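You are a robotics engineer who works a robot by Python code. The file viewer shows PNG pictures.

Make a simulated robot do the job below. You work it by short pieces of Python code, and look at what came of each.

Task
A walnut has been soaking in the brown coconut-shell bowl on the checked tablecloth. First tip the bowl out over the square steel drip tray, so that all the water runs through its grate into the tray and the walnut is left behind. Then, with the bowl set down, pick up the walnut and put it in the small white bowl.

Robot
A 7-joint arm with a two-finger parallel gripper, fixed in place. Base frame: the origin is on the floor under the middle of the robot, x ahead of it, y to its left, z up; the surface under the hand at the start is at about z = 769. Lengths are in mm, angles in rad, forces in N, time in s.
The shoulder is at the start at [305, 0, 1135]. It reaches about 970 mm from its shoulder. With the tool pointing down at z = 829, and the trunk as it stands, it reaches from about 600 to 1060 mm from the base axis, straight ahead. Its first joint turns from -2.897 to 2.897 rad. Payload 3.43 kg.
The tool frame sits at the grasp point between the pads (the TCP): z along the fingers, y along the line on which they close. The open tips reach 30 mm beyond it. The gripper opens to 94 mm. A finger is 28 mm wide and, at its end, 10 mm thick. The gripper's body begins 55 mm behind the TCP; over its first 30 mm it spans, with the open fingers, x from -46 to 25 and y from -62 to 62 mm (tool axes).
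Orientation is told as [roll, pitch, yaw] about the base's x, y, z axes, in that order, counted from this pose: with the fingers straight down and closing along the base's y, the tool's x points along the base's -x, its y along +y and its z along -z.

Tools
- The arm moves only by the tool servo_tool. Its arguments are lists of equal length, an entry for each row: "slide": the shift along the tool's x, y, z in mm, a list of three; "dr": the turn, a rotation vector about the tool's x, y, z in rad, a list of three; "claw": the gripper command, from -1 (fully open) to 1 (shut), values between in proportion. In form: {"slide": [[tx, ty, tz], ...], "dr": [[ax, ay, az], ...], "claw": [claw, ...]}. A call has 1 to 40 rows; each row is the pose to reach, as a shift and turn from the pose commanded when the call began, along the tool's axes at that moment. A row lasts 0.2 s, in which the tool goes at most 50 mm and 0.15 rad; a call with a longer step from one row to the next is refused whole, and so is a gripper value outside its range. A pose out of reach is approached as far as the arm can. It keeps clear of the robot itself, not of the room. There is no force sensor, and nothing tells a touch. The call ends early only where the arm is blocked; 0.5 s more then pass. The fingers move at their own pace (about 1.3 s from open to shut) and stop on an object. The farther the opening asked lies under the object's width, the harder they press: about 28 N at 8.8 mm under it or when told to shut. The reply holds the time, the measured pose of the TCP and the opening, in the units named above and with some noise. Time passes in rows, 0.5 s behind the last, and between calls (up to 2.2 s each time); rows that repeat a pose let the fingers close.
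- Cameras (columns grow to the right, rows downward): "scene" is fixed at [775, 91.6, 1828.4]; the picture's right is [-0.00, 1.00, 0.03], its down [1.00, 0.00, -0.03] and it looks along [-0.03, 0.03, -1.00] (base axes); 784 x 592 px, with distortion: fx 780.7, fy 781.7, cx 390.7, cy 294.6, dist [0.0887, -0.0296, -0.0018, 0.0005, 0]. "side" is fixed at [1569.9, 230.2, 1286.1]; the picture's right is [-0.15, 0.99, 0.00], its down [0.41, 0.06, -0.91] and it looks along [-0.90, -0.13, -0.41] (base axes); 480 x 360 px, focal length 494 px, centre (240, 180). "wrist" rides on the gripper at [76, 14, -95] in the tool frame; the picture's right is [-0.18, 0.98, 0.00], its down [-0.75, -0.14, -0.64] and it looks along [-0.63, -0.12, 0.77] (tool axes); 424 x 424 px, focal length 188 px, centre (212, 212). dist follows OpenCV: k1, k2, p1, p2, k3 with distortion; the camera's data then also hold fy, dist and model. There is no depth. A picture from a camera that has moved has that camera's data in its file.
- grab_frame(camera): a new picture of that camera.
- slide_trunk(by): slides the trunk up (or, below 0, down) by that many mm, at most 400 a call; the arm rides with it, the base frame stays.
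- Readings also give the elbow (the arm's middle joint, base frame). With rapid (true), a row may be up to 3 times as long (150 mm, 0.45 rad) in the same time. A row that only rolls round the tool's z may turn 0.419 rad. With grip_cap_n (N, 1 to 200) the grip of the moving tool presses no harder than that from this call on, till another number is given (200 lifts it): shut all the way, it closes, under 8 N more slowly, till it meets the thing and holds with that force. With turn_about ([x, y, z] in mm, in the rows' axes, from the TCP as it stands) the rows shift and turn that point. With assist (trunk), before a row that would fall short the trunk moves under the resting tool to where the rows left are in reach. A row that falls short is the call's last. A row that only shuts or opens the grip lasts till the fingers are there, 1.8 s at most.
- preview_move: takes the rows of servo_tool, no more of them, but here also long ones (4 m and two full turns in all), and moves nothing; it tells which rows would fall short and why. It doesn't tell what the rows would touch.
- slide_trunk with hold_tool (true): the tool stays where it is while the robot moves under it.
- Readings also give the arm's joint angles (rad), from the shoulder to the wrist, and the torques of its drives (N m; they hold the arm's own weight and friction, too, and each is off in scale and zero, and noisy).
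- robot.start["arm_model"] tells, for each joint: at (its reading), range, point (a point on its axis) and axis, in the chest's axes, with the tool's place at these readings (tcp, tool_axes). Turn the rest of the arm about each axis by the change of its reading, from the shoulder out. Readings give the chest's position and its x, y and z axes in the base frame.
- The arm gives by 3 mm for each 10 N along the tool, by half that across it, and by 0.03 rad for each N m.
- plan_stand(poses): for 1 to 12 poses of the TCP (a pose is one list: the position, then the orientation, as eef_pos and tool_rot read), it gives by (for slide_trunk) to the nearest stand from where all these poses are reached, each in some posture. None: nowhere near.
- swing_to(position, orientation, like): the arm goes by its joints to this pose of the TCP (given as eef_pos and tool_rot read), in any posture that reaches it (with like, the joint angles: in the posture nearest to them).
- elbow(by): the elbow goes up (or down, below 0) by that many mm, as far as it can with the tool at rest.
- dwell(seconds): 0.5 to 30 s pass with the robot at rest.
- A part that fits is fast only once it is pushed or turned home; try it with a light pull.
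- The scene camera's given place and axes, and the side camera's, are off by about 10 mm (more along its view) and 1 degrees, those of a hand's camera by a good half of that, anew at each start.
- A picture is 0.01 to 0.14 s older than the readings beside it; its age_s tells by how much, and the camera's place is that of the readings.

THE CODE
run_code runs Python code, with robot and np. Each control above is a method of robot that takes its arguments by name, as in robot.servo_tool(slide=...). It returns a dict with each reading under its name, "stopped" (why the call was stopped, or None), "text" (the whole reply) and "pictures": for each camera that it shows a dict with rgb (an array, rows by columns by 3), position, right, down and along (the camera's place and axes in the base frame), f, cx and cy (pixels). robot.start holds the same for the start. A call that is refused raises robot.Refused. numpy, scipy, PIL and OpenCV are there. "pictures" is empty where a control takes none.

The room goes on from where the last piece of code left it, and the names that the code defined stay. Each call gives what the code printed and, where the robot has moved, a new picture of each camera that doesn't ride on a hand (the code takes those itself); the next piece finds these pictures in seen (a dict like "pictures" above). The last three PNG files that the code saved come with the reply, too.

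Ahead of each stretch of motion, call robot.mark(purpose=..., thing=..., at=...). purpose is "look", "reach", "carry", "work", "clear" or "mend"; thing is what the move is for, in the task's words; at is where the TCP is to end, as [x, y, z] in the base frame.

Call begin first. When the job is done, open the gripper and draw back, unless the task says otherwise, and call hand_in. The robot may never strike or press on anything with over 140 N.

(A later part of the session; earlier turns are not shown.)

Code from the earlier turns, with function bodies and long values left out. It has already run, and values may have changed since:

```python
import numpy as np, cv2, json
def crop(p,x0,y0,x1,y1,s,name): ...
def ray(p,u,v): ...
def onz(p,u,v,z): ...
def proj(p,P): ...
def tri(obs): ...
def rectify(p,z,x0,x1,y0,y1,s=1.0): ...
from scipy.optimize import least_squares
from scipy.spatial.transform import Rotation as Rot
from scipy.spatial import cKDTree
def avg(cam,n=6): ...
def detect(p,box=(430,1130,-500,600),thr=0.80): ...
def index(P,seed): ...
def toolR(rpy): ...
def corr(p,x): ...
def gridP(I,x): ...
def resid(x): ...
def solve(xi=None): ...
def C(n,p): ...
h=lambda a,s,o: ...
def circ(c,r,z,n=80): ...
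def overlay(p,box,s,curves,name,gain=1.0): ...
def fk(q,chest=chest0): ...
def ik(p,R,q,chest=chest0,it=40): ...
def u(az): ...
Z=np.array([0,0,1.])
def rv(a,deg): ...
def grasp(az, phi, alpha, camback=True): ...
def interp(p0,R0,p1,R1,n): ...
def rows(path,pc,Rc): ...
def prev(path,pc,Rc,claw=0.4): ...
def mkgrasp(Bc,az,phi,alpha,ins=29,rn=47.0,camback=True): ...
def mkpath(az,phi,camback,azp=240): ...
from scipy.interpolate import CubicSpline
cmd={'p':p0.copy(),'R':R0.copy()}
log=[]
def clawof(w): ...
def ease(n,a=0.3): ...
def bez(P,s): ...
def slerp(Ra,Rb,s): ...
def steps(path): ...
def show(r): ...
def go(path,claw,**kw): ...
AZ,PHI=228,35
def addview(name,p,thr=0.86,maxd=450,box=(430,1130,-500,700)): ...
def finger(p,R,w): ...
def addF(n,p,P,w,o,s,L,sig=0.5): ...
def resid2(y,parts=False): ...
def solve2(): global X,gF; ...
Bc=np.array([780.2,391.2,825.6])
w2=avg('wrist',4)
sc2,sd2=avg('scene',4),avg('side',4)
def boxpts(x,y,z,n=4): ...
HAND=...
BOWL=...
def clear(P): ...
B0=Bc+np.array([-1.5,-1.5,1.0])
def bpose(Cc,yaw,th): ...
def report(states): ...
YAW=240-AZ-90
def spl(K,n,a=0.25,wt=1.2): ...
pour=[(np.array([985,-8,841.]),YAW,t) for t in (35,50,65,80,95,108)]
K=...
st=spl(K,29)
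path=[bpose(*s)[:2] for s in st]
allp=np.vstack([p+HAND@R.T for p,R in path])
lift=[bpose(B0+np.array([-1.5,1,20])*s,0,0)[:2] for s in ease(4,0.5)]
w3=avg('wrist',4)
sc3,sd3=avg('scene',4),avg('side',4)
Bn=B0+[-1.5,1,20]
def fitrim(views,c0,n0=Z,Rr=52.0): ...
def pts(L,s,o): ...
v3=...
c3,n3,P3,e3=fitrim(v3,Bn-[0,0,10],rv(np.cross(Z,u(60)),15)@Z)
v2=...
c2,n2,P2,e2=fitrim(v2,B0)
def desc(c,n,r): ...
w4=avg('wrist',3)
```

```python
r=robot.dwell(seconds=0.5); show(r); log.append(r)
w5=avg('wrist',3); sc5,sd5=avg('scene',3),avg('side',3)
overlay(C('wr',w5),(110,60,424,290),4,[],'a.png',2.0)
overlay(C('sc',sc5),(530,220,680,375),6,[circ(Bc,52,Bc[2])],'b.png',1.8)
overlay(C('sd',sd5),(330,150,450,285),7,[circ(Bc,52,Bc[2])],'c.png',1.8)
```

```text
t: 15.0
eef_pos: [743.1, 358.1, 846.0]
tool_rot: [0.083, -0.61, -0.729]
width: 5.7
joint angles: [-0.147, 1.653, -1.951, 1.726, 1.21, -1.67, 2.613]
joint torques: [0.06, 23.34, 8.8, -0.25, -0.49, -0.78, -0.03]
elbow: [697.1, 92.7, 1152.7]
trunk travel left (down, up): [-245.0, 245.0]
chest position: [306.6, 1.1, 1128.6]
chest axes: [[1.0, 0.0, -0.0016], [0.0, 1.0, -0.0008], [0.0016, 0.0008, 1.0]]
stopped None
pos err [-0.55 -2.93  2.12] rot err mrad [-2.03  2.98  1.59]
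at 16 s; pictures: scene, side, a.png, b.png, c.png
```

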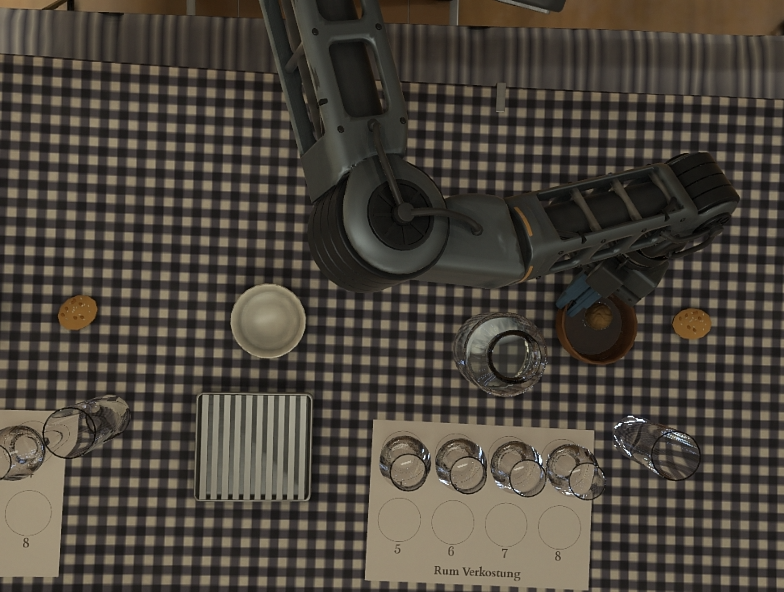

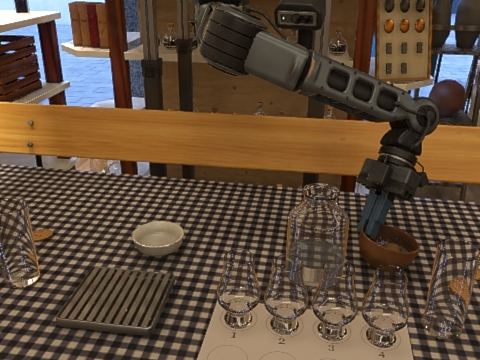

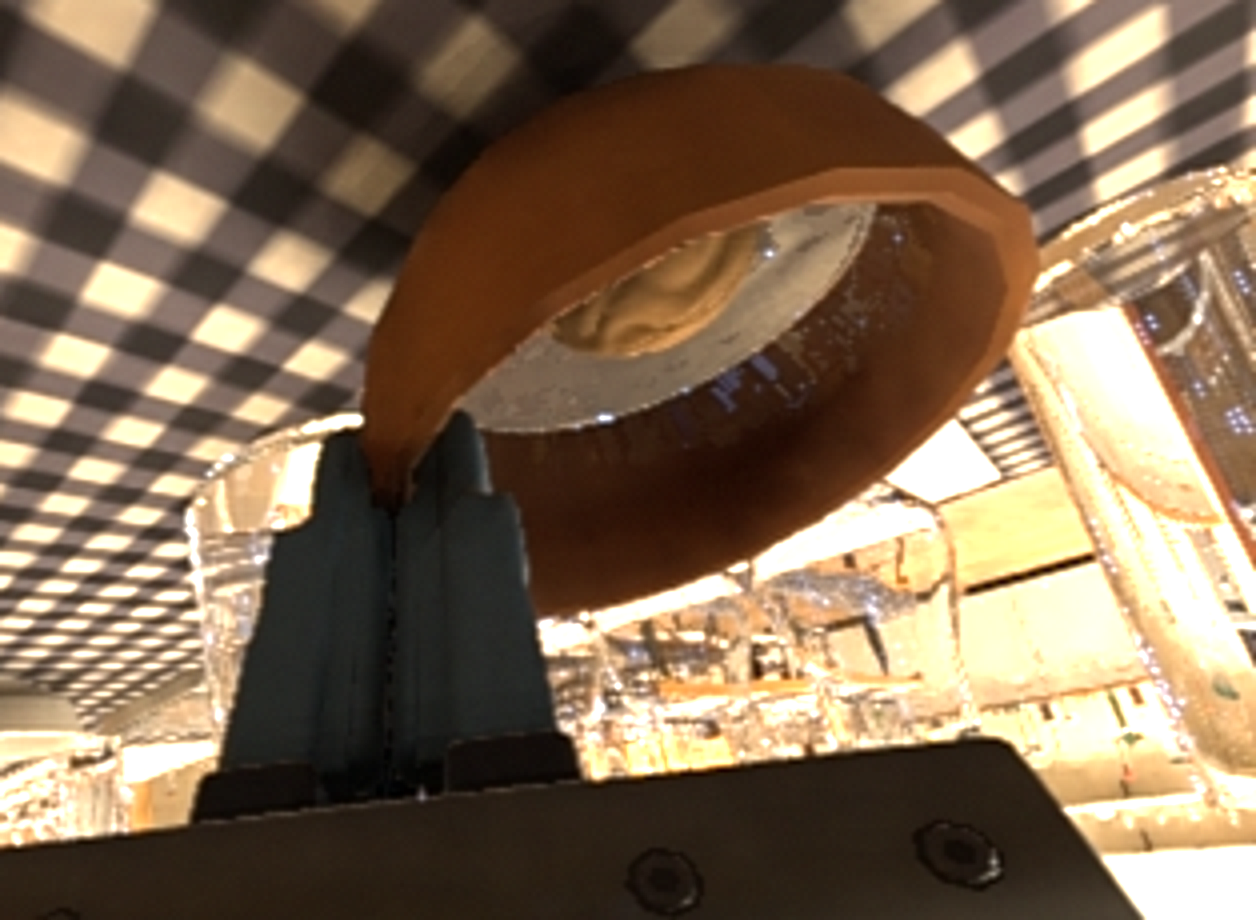

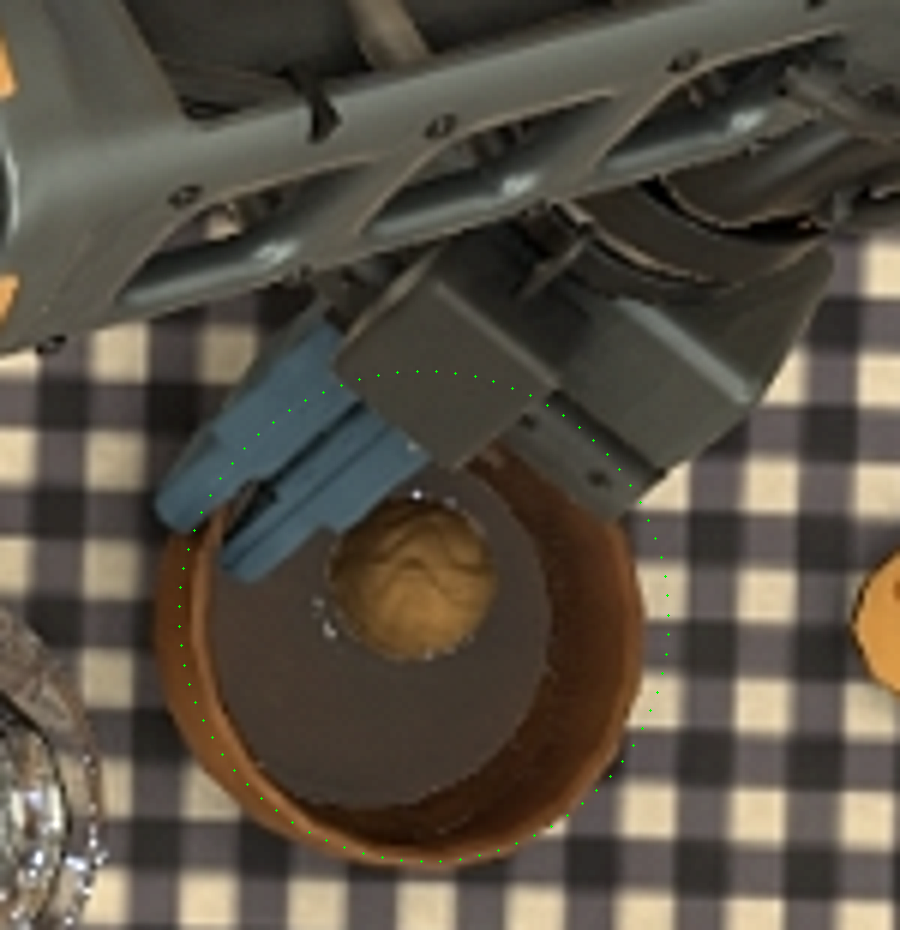

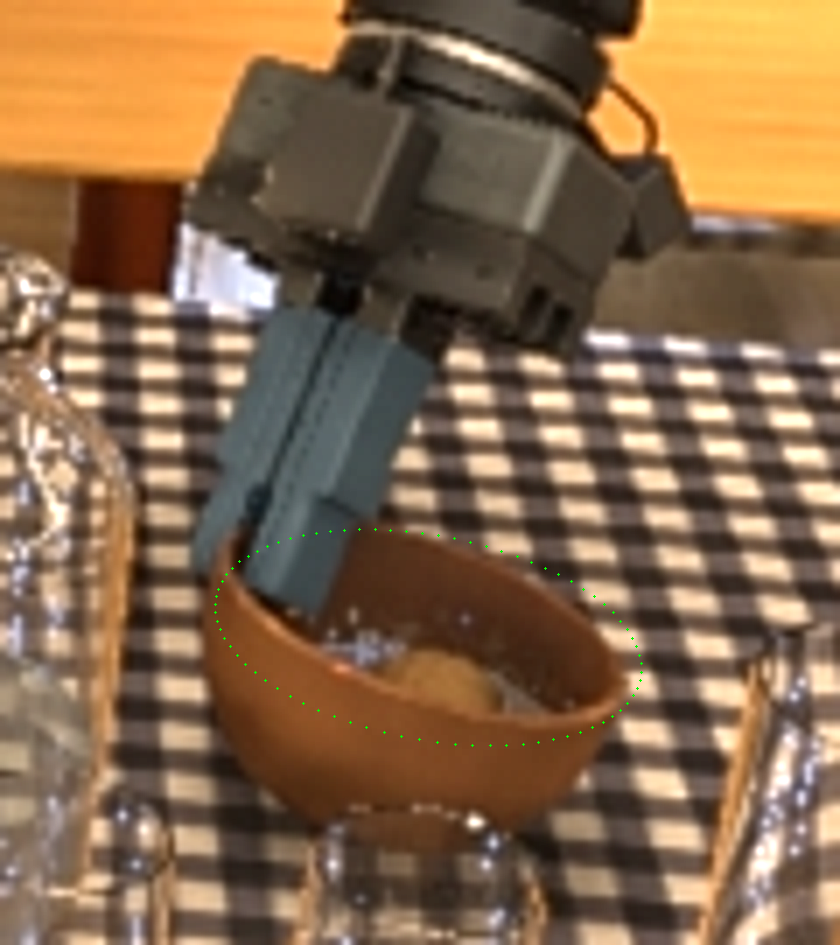

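```python
v5=[(C('wr',w5),pts([(385,480),(455,385),(540,305),(680,220),(830,168),(965,170),(1025,210),(1040,260),(1020,330),(985,380),(880,480),(760,555),(640,598),(550,615)],4,(110,60)),1.5),
    (C('sc',sc5),pts([(195,600),(205,680),(260,785),(340,848),(440,868),(540,830),(600,770),(635,690),(642,620),(620,530)],6,(530,220)),0.7),
    (C('sd',sd5),pts([(215,555),(250,610),(330,665),(440,705),(540,728),(600,718),(627,680),(590,620),(500,560),(400,525)],7,(330,150)),0.7)]
c5,n5,P5,e5=fitrim(v5,c3,n3,51.5); print(e5); desc(c5,n5,log[-1])
c3,n3,P3,e3=fitrim(v3[:2],c3,n3,51.5); print(e3); desc(c3,n3,log[-2])
overlay(C('wr',w5),(110,60,424,290),4,[P5[::6]],'a.png',2.0)
overlay(C('sd',sd5),(330,150,450,285),7,[P5[::8]],'c.png',1.8)
```

```text
0.9794067334990186
c [781.98 389.4  832.38] tilt 11.5 toward az 109.0 lowest 771.6 | in tool: c [ 1.12 47.76 19.86] n [-0.42  0.17 -0.89]
    inner tip +x r 40.4 depth 21.8
    inner tip -x r 45.5 depth 10.1
    inner pad +x r 49.0 depth -0.1
    inner pad -x r 48.2 depth -11.8
    outer tip +x r 49.8 depth 23.5
    outer tip -x r 54.4 depth 11.8
    outer tip c r 50.6 depth 17.6
    outer pad c r 52.5 depth -5.0
1.362113523855429
c [775.3  395.04 829.17] tilt 17.8 toward az 78.0 lowest 767.8 | in tool: c [10.17 47.35 18.61] n [-0.42  0.34 -0.84]
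    inner tip +x r 31.3 depth 23.9
    inner tip -x r 44.5 depth 12.1
    inner pad +x r 41.8 depth 3.6
    inner pad -x r 47.6 depth -8.2
    outer tip +x r 49.8 depth 30.6
    outer tip -x r 60.2 depth 18.7
    outer tip c r 53.8 depth 24.6
    outer pad c r 57.6 depth 2.9
at 16 s; pictures: a.png, c.png
```

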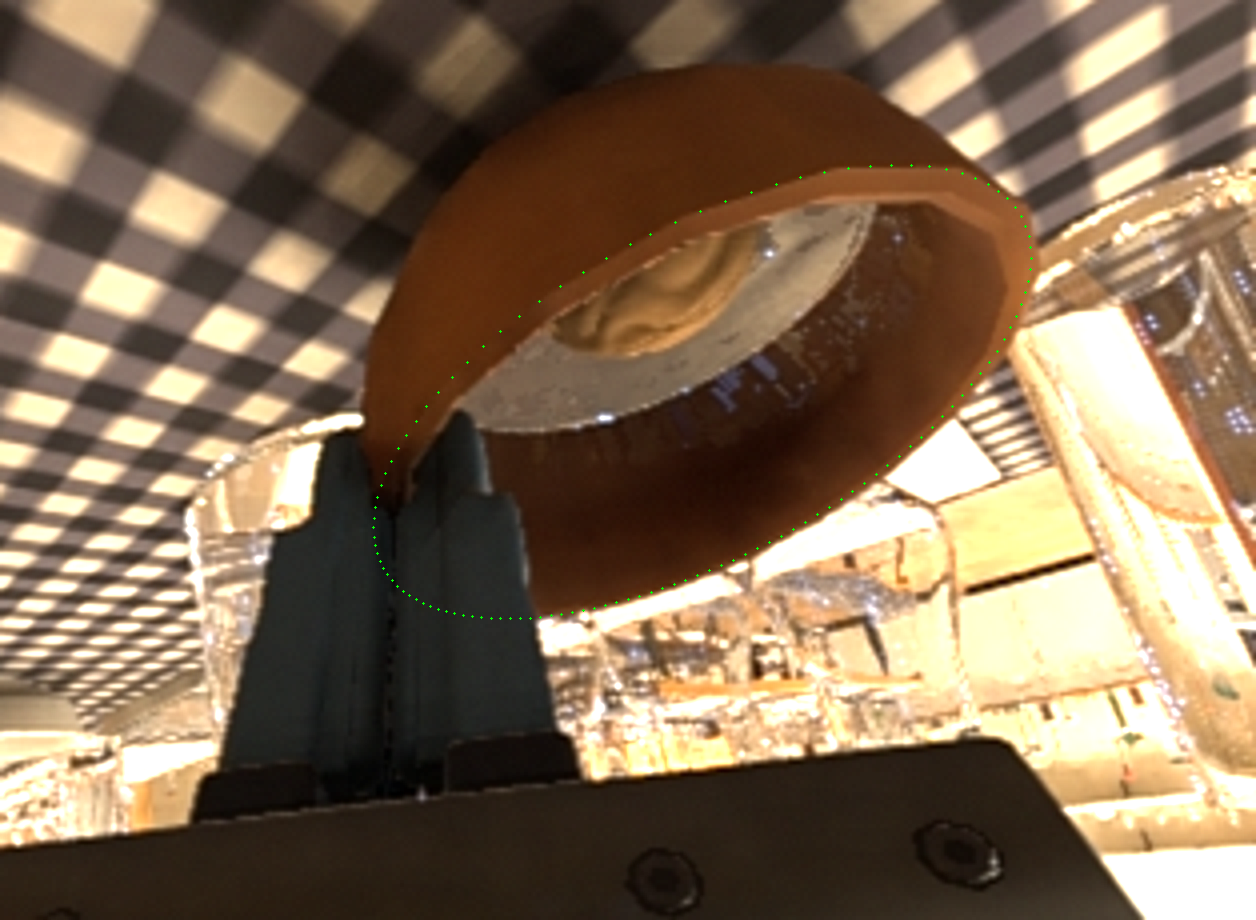

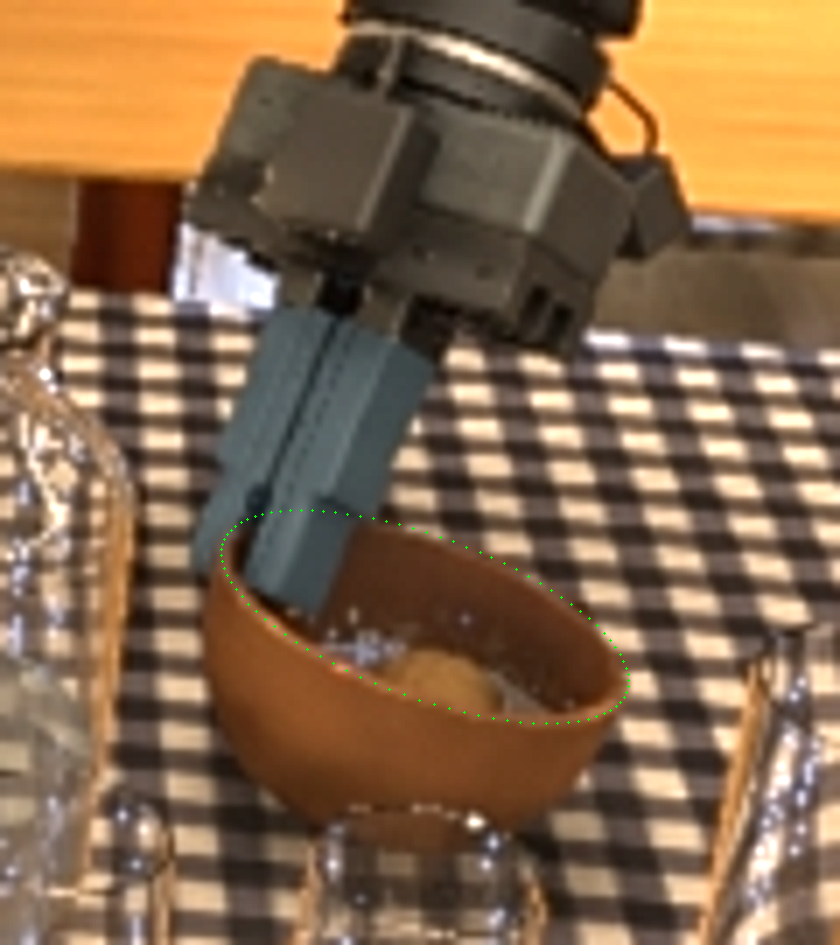

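```python
dd=np.array([0,10,20,30,40,48]); rin=CubicSpline(dd,[47.3,46.7,45,41.9,35.5,26])
dg,tg=np.meshgrid(np.linspace(0,48,97),np.radians(np.linspace(-60,60,241)))
def surf(o): return np.c_[((rin(dg)+o)*np.cos(tg)).ravel(),((rin(dg)+o)*np.sin(tg)).ravel(),-dg.ravel()]@rv(Z,AZ).T
SI,SO=surf(0),surf(4.3)
def width(p,R):
    a=(SI-p)@R; b=(SO-p)@R
    ma=(np.abs(a[:,0])<=14)&(a[:,2]<=30); mb=(np.abs(b[:,0])<=14)&(b[:,2]<=30)
    return a[ma,1].max()-b[mb,1].min(),(a[ma,1].max()+b[mb,1].min())/2
from scipy.optimize import minimize
for phi in (20,28,35):
  for ins in (31,38,45):
    p,R=mkgrasp(np.zeros(3),AZ,phi,0,ins=ins,rn=47)
    piv=p+R[:,2]*(30-ins/2); ta=u(AZ+90)
    def W(x):
        Q=rv(Z,x[1]+1e-9)@rv(ta,x[0]+1e-9); return width(piv+Q@(p-piv),Q@R)[0]
    A,B=np.meshgrid(np.arange(-6,22,1.),np.arange(-12,14,1.),indexing='ij'); Wg=np.array([[W((a,b)) for b in B[0]] for a in A[:,0]])
    out=[]
    for lever in (0,3,6,9):
        k=np.unravel_index(np.argmin(Wg-lever*np.radians(A)),Wg.shape); out.append((lever,A[k],B[k],round(Wg[k],1)))
    print(phi,ins,[tuple(float(v) for v in o) for o in out])
```

```text
20 31 [(0.0, 9.0, -1.0, 9.1), (3.0, 11.0, -2.0, 9.2), (6.0, 11.0, -2.0, 9.2), (9.0, 15.0, -4.0, 9.8)]
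20 38 [(0.0, 11.0, 1.0, 10.2), (3.0, 11.0, 1.0, 10.2), (6.0, 14.0, -1.0, 10.5), (9.0, 17.0, -3.0, 10.9)]
20 45 [(0.0, 15.0, 2.0, 11.8), (3.0, 15.0, 2.0, 11.8), (6.0, 16.0, 1.0, 11.9), (9.0, 20.0, -2.0, 12.4)]
28 31 [(0.0, 9.0, 0.0, 9.8), (3.0, 9.0, 0.0, 9.8), (6.0, 11.0, -1.0, 10.0), (9.0, 12.0, -1.0, 10.1)]
28 38 [(0.0, 9.0, 3.0, 11.2), (3.0, 12.0, 2.0, 11.2), (6.0, 12.0, 2.0, 11.2), (9.0, 16.0, 0.0, 11.7)]
28 45 [(0.0, 13.0, 5.0, 12.6), (3.0, 13.0, 5.0, 12.6), (6.0, 13.0, 5.0, 12.6), (9.0, 20.0, 1.0, 13.5)]
35 31 [(0.0, 8.0, 1.0, 10.6), (3.0, 9.0, 1.0, 10.6), (6.0, 9.0, 1.0, 10.6), (9.0, 13.0, 0.0, 11.1)]
35 38 [(0.0, 9.0, 4.0, 12.0), (3.0, 12.0, 3.0, 12.1), (6.0, 12.0, 3.0, 12.1), (9.0, 15.0, 2.0, 12.5)]
35 45 [(0.0, 13.0, 6.0, 13.7), (3.0, 13.0, 6.0, 13.7), (6.0, 16.0, 5.0, 13.9), (9.0, 16.0, 5.0, 13.9)]
at 16 s; pictures: none, as the robot has not moved
```

```python
OFFS=np.array([-0.6,-2.3,2.4])
pm5=cmd['p']+OFFS; Rm5=cmd['R']
Rb5=Rot.align_vectors([n5],[Z])[0].as_matrix()
Bt=np.array([780.5,391.0,825.6])
path=[]
for s in ease(5,0.5):
    Q=slerp(np.eye(3),Rb5.T,s); c=c5+(Bt-c5)*np.array([s,s,s**1.3])
    path.append((c+Q@(pm5-c5)-OFFS,Q@Rm5))
path+=[path[-1]]*4
print(steps(path),path[-1][0])
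robot.mark(purpose='mend',thing='brown coconut-shell bowl',at=(path[-1][0]+OFFS).round(1).tolist())
r=go(path,[1.0]*6+[clawof(27)]*3)
w6=avg('wrist',3); sc6,sd6=avg('scene',3),avg('side',3)
overlay(C('wr',w6),(110,60,424,290),4,[circ(Bt,51.5,Bt[2])],'a.png',2.0)
overlay(C('sc',sc6),(530,220,680,375),6,[circ(Bt,51.5,Bt[2])],'b.png',1.8)
overlay(C('sd',sd6),(330,150,450,285),7,[circ(Bt,51.5,Bt[2])],'c.png',1.8)
```

```text
(np.float64(4.156725390950851), 0.07770720055041752) [742.96 360.31 833.54]
t: 18.7
eef_pos: [742.4, 358.9, 836.1]
tool_rot: [0.194, -0.432, -0.784]
width: 27.3
joint angles: [-0.042, 1.627, -1.901, 1.805, 1.166, -1.527, 2.656]
joint torques: [0.67, 22.08, 9.13, -0.03, -0.39, -0.5, -0.12]
elbow: [706.0, 54.5, 1138.8]
joints allow a turn about the tool's z of: [0.698, -5.76]
trunk travel left (down, up): [-245.0, 245.0]
chest position: [305.5, 1.1, 1127.6]
chest axes: [[1.0, 0.0, -0.0016], [0.0, 1.0, -0.0007], [0.0016, 0.0007, 1.0]]
stopped None
pos err [-0.56 -1.41  2.56] rot err mrad [0.22 0.98 2.54]
at 19 s; pictures: scene, side, a.png, b.png, c.png
```

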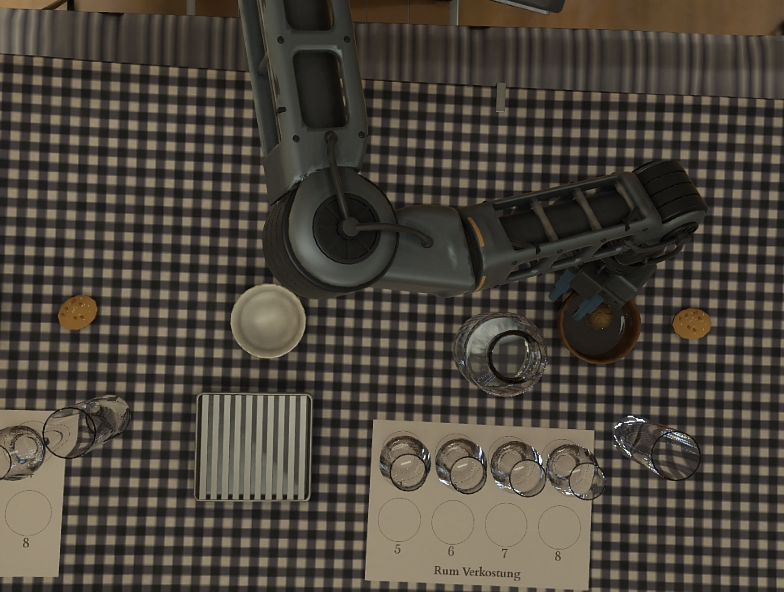

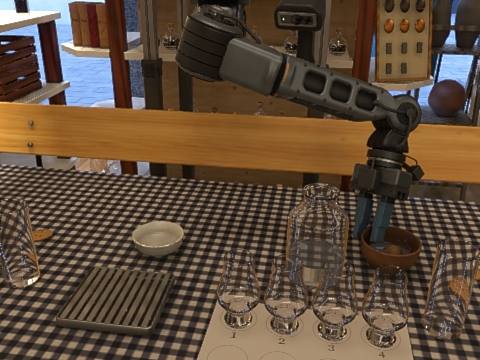

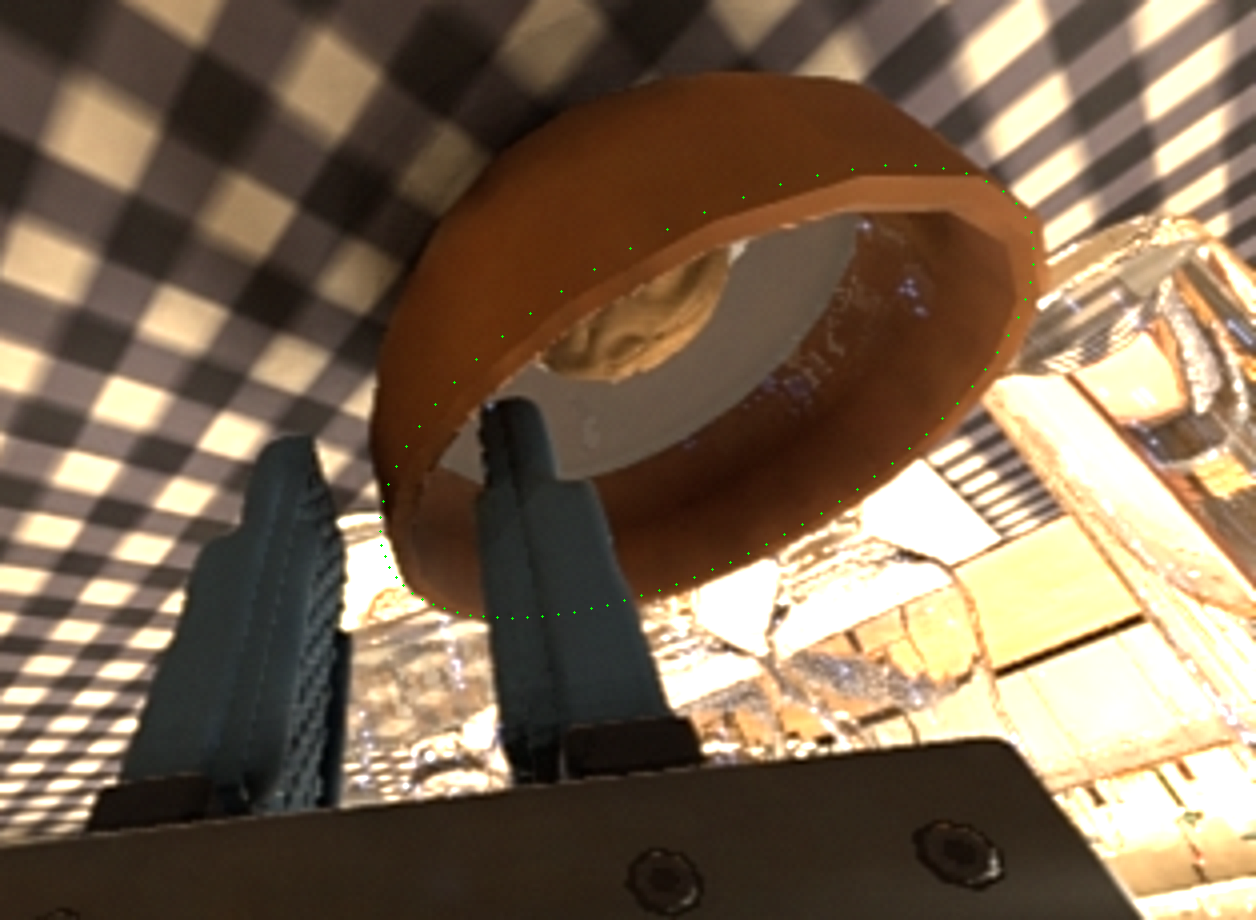

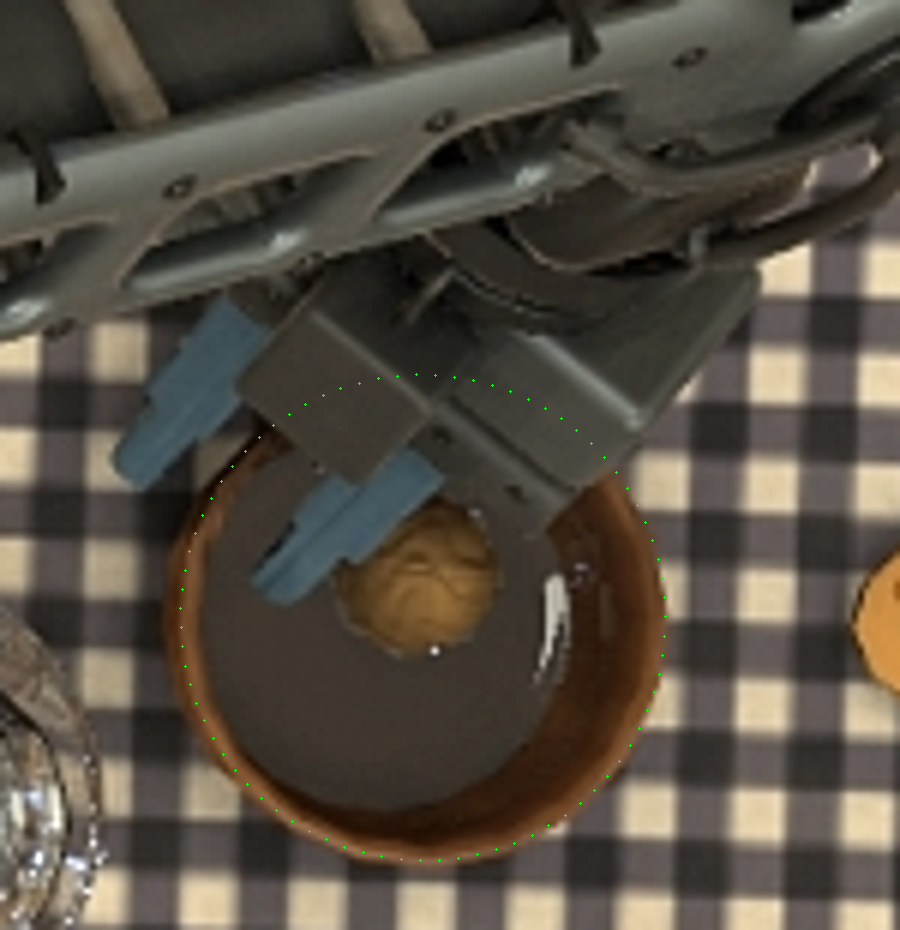

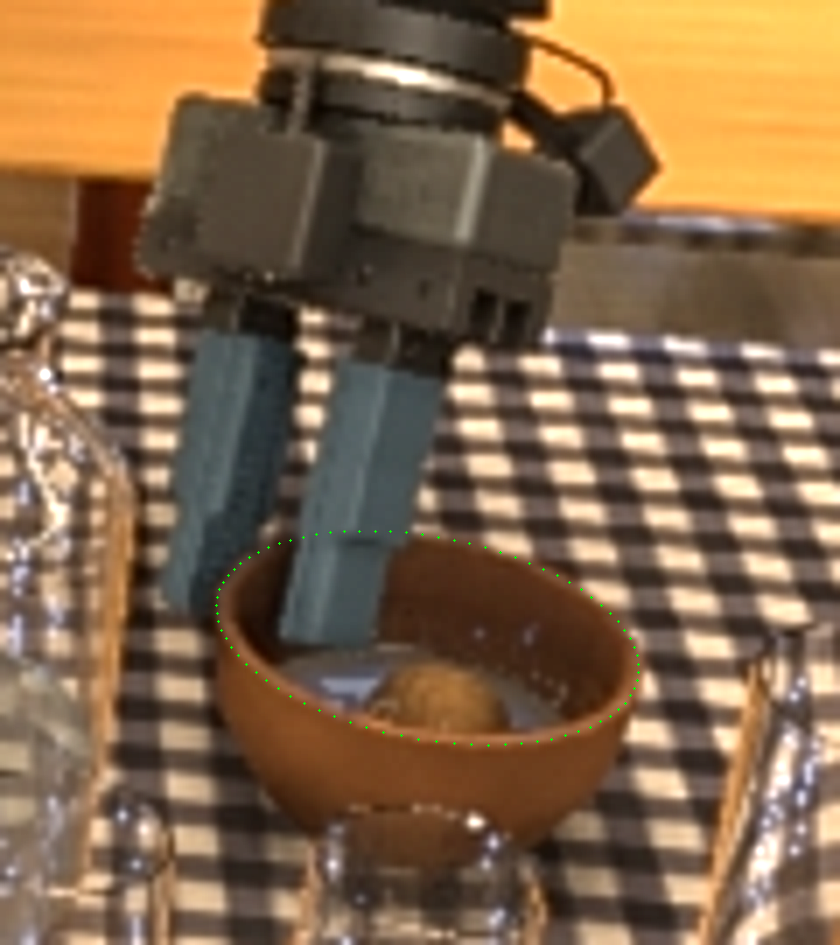

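```python
Bc=np.array([780.8,391.3,826.2]); OFFS=np.array([-0.5,-1.6,2.5])
phi,ins=32,38
p,R=mkgrasp(np.zeros(3),AZ,phi,0,ins=ins,rn=47); piv=p+R[:,2]*(30-ins/2)
Q=rv(Z,2)@rv(u(AZ+90),12); p,R=piv+Q@(p-piv),Q@R
w,mid=width(p,R); p=p+R[:,1]*mid; print('expected width',w,mid,width(p,R))
pg,Rg=Bc+p-OFFS,R; B0=Bc.copy()
wn=onz(C('sc',sc6),*h((420,577),6,(530,220)),796); wn[2]=790; print('walnut',wn)
back=np.array([[x,13.5+10,z] for x in np.linspace(-14,14,8) for z in np.linspace(5,30,6)])
print('inner finger to walnut',np.linalg.norm(pg+OFFS+back@Rg.T-wn,axis=1).min()-17.5)
pa,Ra=cmd['p'].copy(),cmd['R'].copy()
path=[(pa+(pg-pa)*s,slerp(Ra,Rg,s)) for s in ease(5,0.5)]
print([np.round(width(p_+OFFS-Bc,R_),1) for p_,R_ in path])
path+=[path[-1]]*6
print(pg,steps(path))
robot.mark(purpose='mend',thing='brown coconut-shell bowl',at=(pg+OFFS).round(1).tolist())
r=go(path,[clawof(27)]*5+[1.0]*6)
w7=avg('wrist',3); sc7,sd7=avg('scene',3),avg('side',3)
overlay(C('wr',w7),(110,60,424,290),4,[circ(Bc,51.5,Bc[2])],'a.png',2.0)
overlay(C('sc',sc7),(530,220,680,375),6,[circ(Bc,51.5,Bc[2])],'b.png',1.8)
overlay(C('sd',sd7),(330,150,450,285),7,[circ(Bc,51.5,Bc[2])],'c.png',1.8)
```

```text
expected width 11.91346455925218 3.6250728691074965 (np.float64(11.913464559252184), np.float64(3.552713678800501e-15))
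walnut [772.04 399.57 790.  ]
inner finger to walnut 4.4778423223441095
[array([ 9.2, -0.5]), array([ 9.7, -0.6]), array([10.4, -0.6]), array([11.7, -0.1]), array([11.9, -0. ])]
[749.78 359.11 817.47] (np.float64(6.776249631452493), 0.04717668761566703)
t: 21.9
eef_pos: [749.9, 357.6, 819.9]
tool_rot: [0.245, -0.543, -0.827]
width: 11.3
joint angles: [-0.093, 1.611, -1.965, 1.78, 1.079, -1.576, 2.723]
joint torques: [0.65, 22.32, 9.26, 0.49, -0.59, -0.67, -0.12]
elbow: [705.1, 72.6, 1128.9]
joints allow a turn about the tool's z of: [0.698, -5.76]
trunk travel left (down, up): [-245.0, 245.0]
chest position: [305.6, 1.1, 1127.6]
chest axes: [[1.0, 0.0, -0.0017], [0.0, 1.0, -0.0007], [0.0017, 0.0007, 1.0]]
stopped None
pos err [ 0.12 -1.51  2.43] rot err mrad [1.07 1.66 0.02]
at 22 s; pictures: scene, side, a.png, b.png, c.png
```

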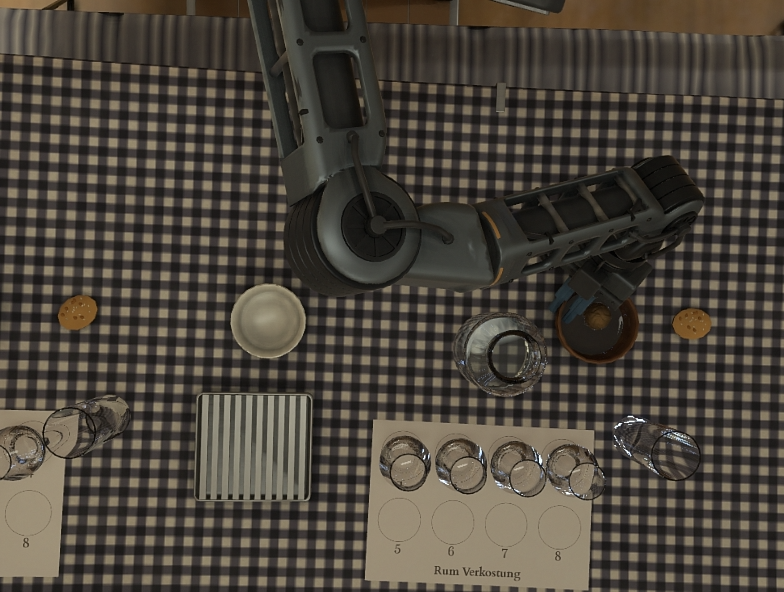

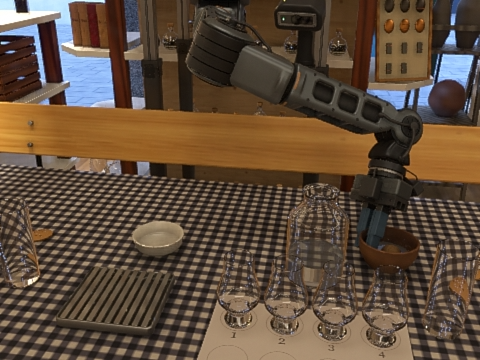

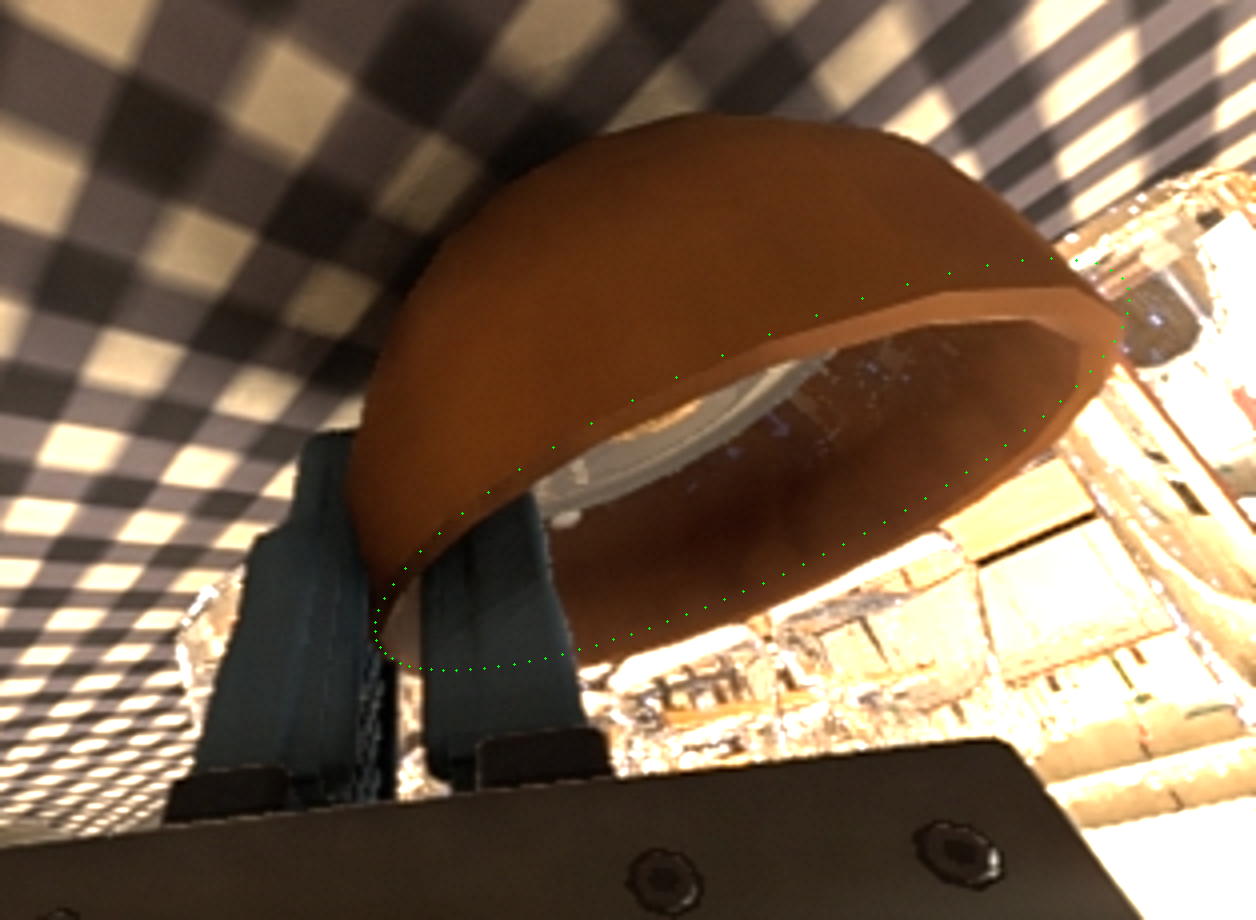

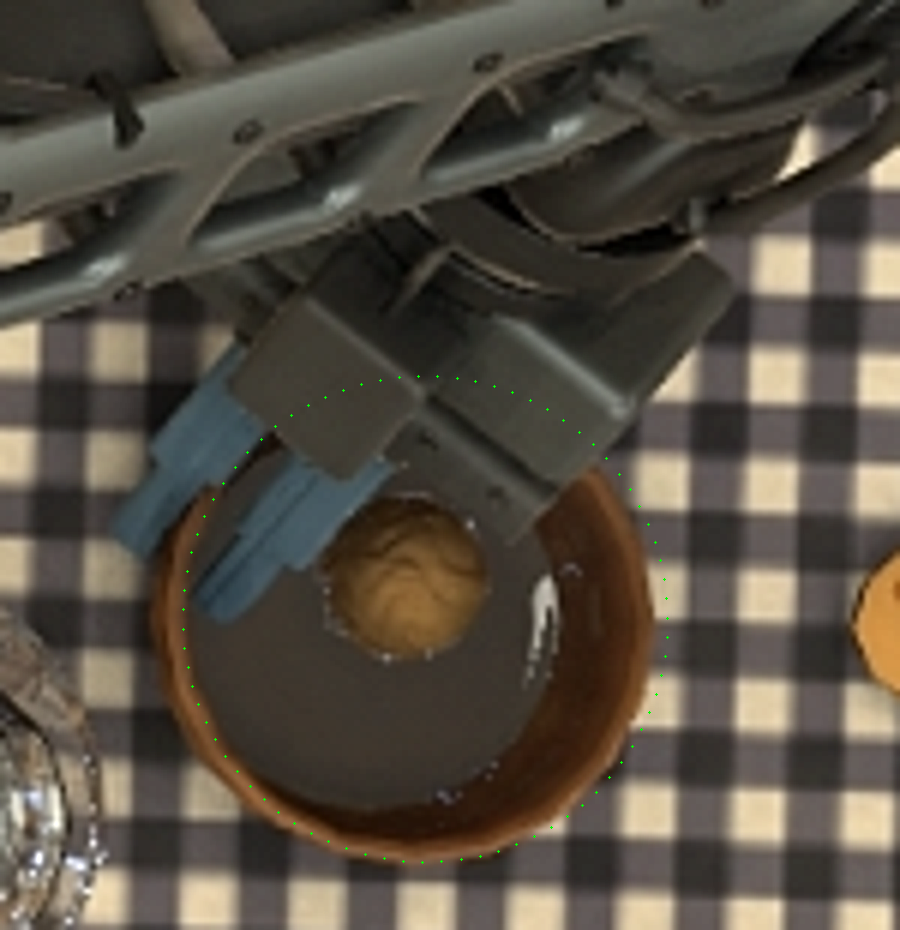

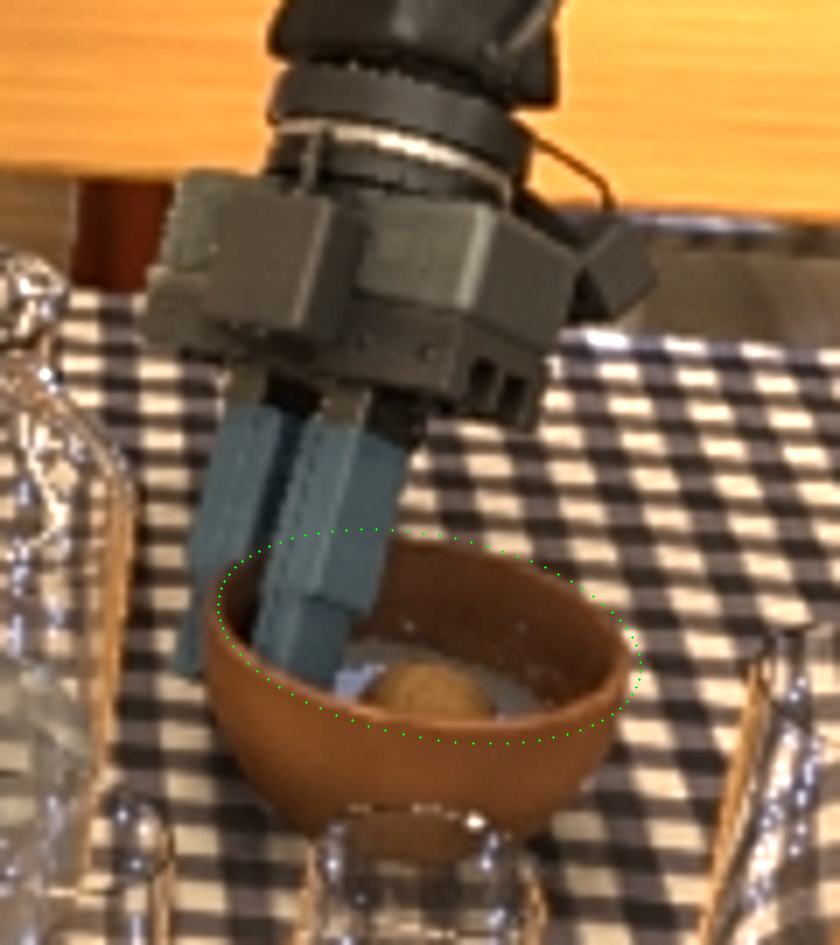

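```python
robot.mark(purpose='carry',thing='brown coconut-shell bowl',at=[935,0,855])
pa=cmd['p'].copy()
r=go([(pa+np.array([-1,1,12])*s,Rg) for s in ease(4,0.5)],1.0)
w8a=avg('wrist',1); sc8,sd8=avg('scene',4),avg('side',4); w8=avg('wrist',3)
print(np.abs(w8['rgb'].astype(int)-w8a['rgb'])[80:230,190:390].mean())
Bn=Bc+[-1,1,12]
overlay(C('wr',w8),(110,60,424,290),4,[circ(Bn,51.5,Bn[2])],'a.png',2.0)
overlay(C('sc',sc8),(530,220,680,375),6,[circ(Bn,51.5,Bn[2])],'b.png',1.8)
overlay(C('sd',sd8),(330,150,450,285),7,[circ(Bn,51.5,Bn[2])],'c.png',1.8)
```

```text
t: 22.9
eef_pos: [749.0, 359.3, 831.6]
tool_rot: [0.244, -0.543, -0.83]
width: 11.3
joint angles: [-0.094, 1.632, -1.957, 1.789, 1.1, -1.581, 2.723]
joint torques: [0.71, 22.82, 9.04, 0.13, -0.47, -0.78, -0.13]
elbow: [703.1, 74.0, 1139.2]
joints allow a turn about the tool's z of: [0.524, -5.76]
trunk travel left (down, up): [-245.0, 245.0]
chest position: [306.0, 1.7, 1128.0]
chest axes: [[1.0, 0.0, -0.0016], [0.0, 1.0, -0.0007], [0.0016, 0.0007, 1.0]]
stopped None
pos err [ 0.22 -0.81  2.13] rot err mrad [ 0.49  2.29 -3.49]
3.8444555555555557
at 23 s; pictures: scene, side, a.png, b.png, c.png
```

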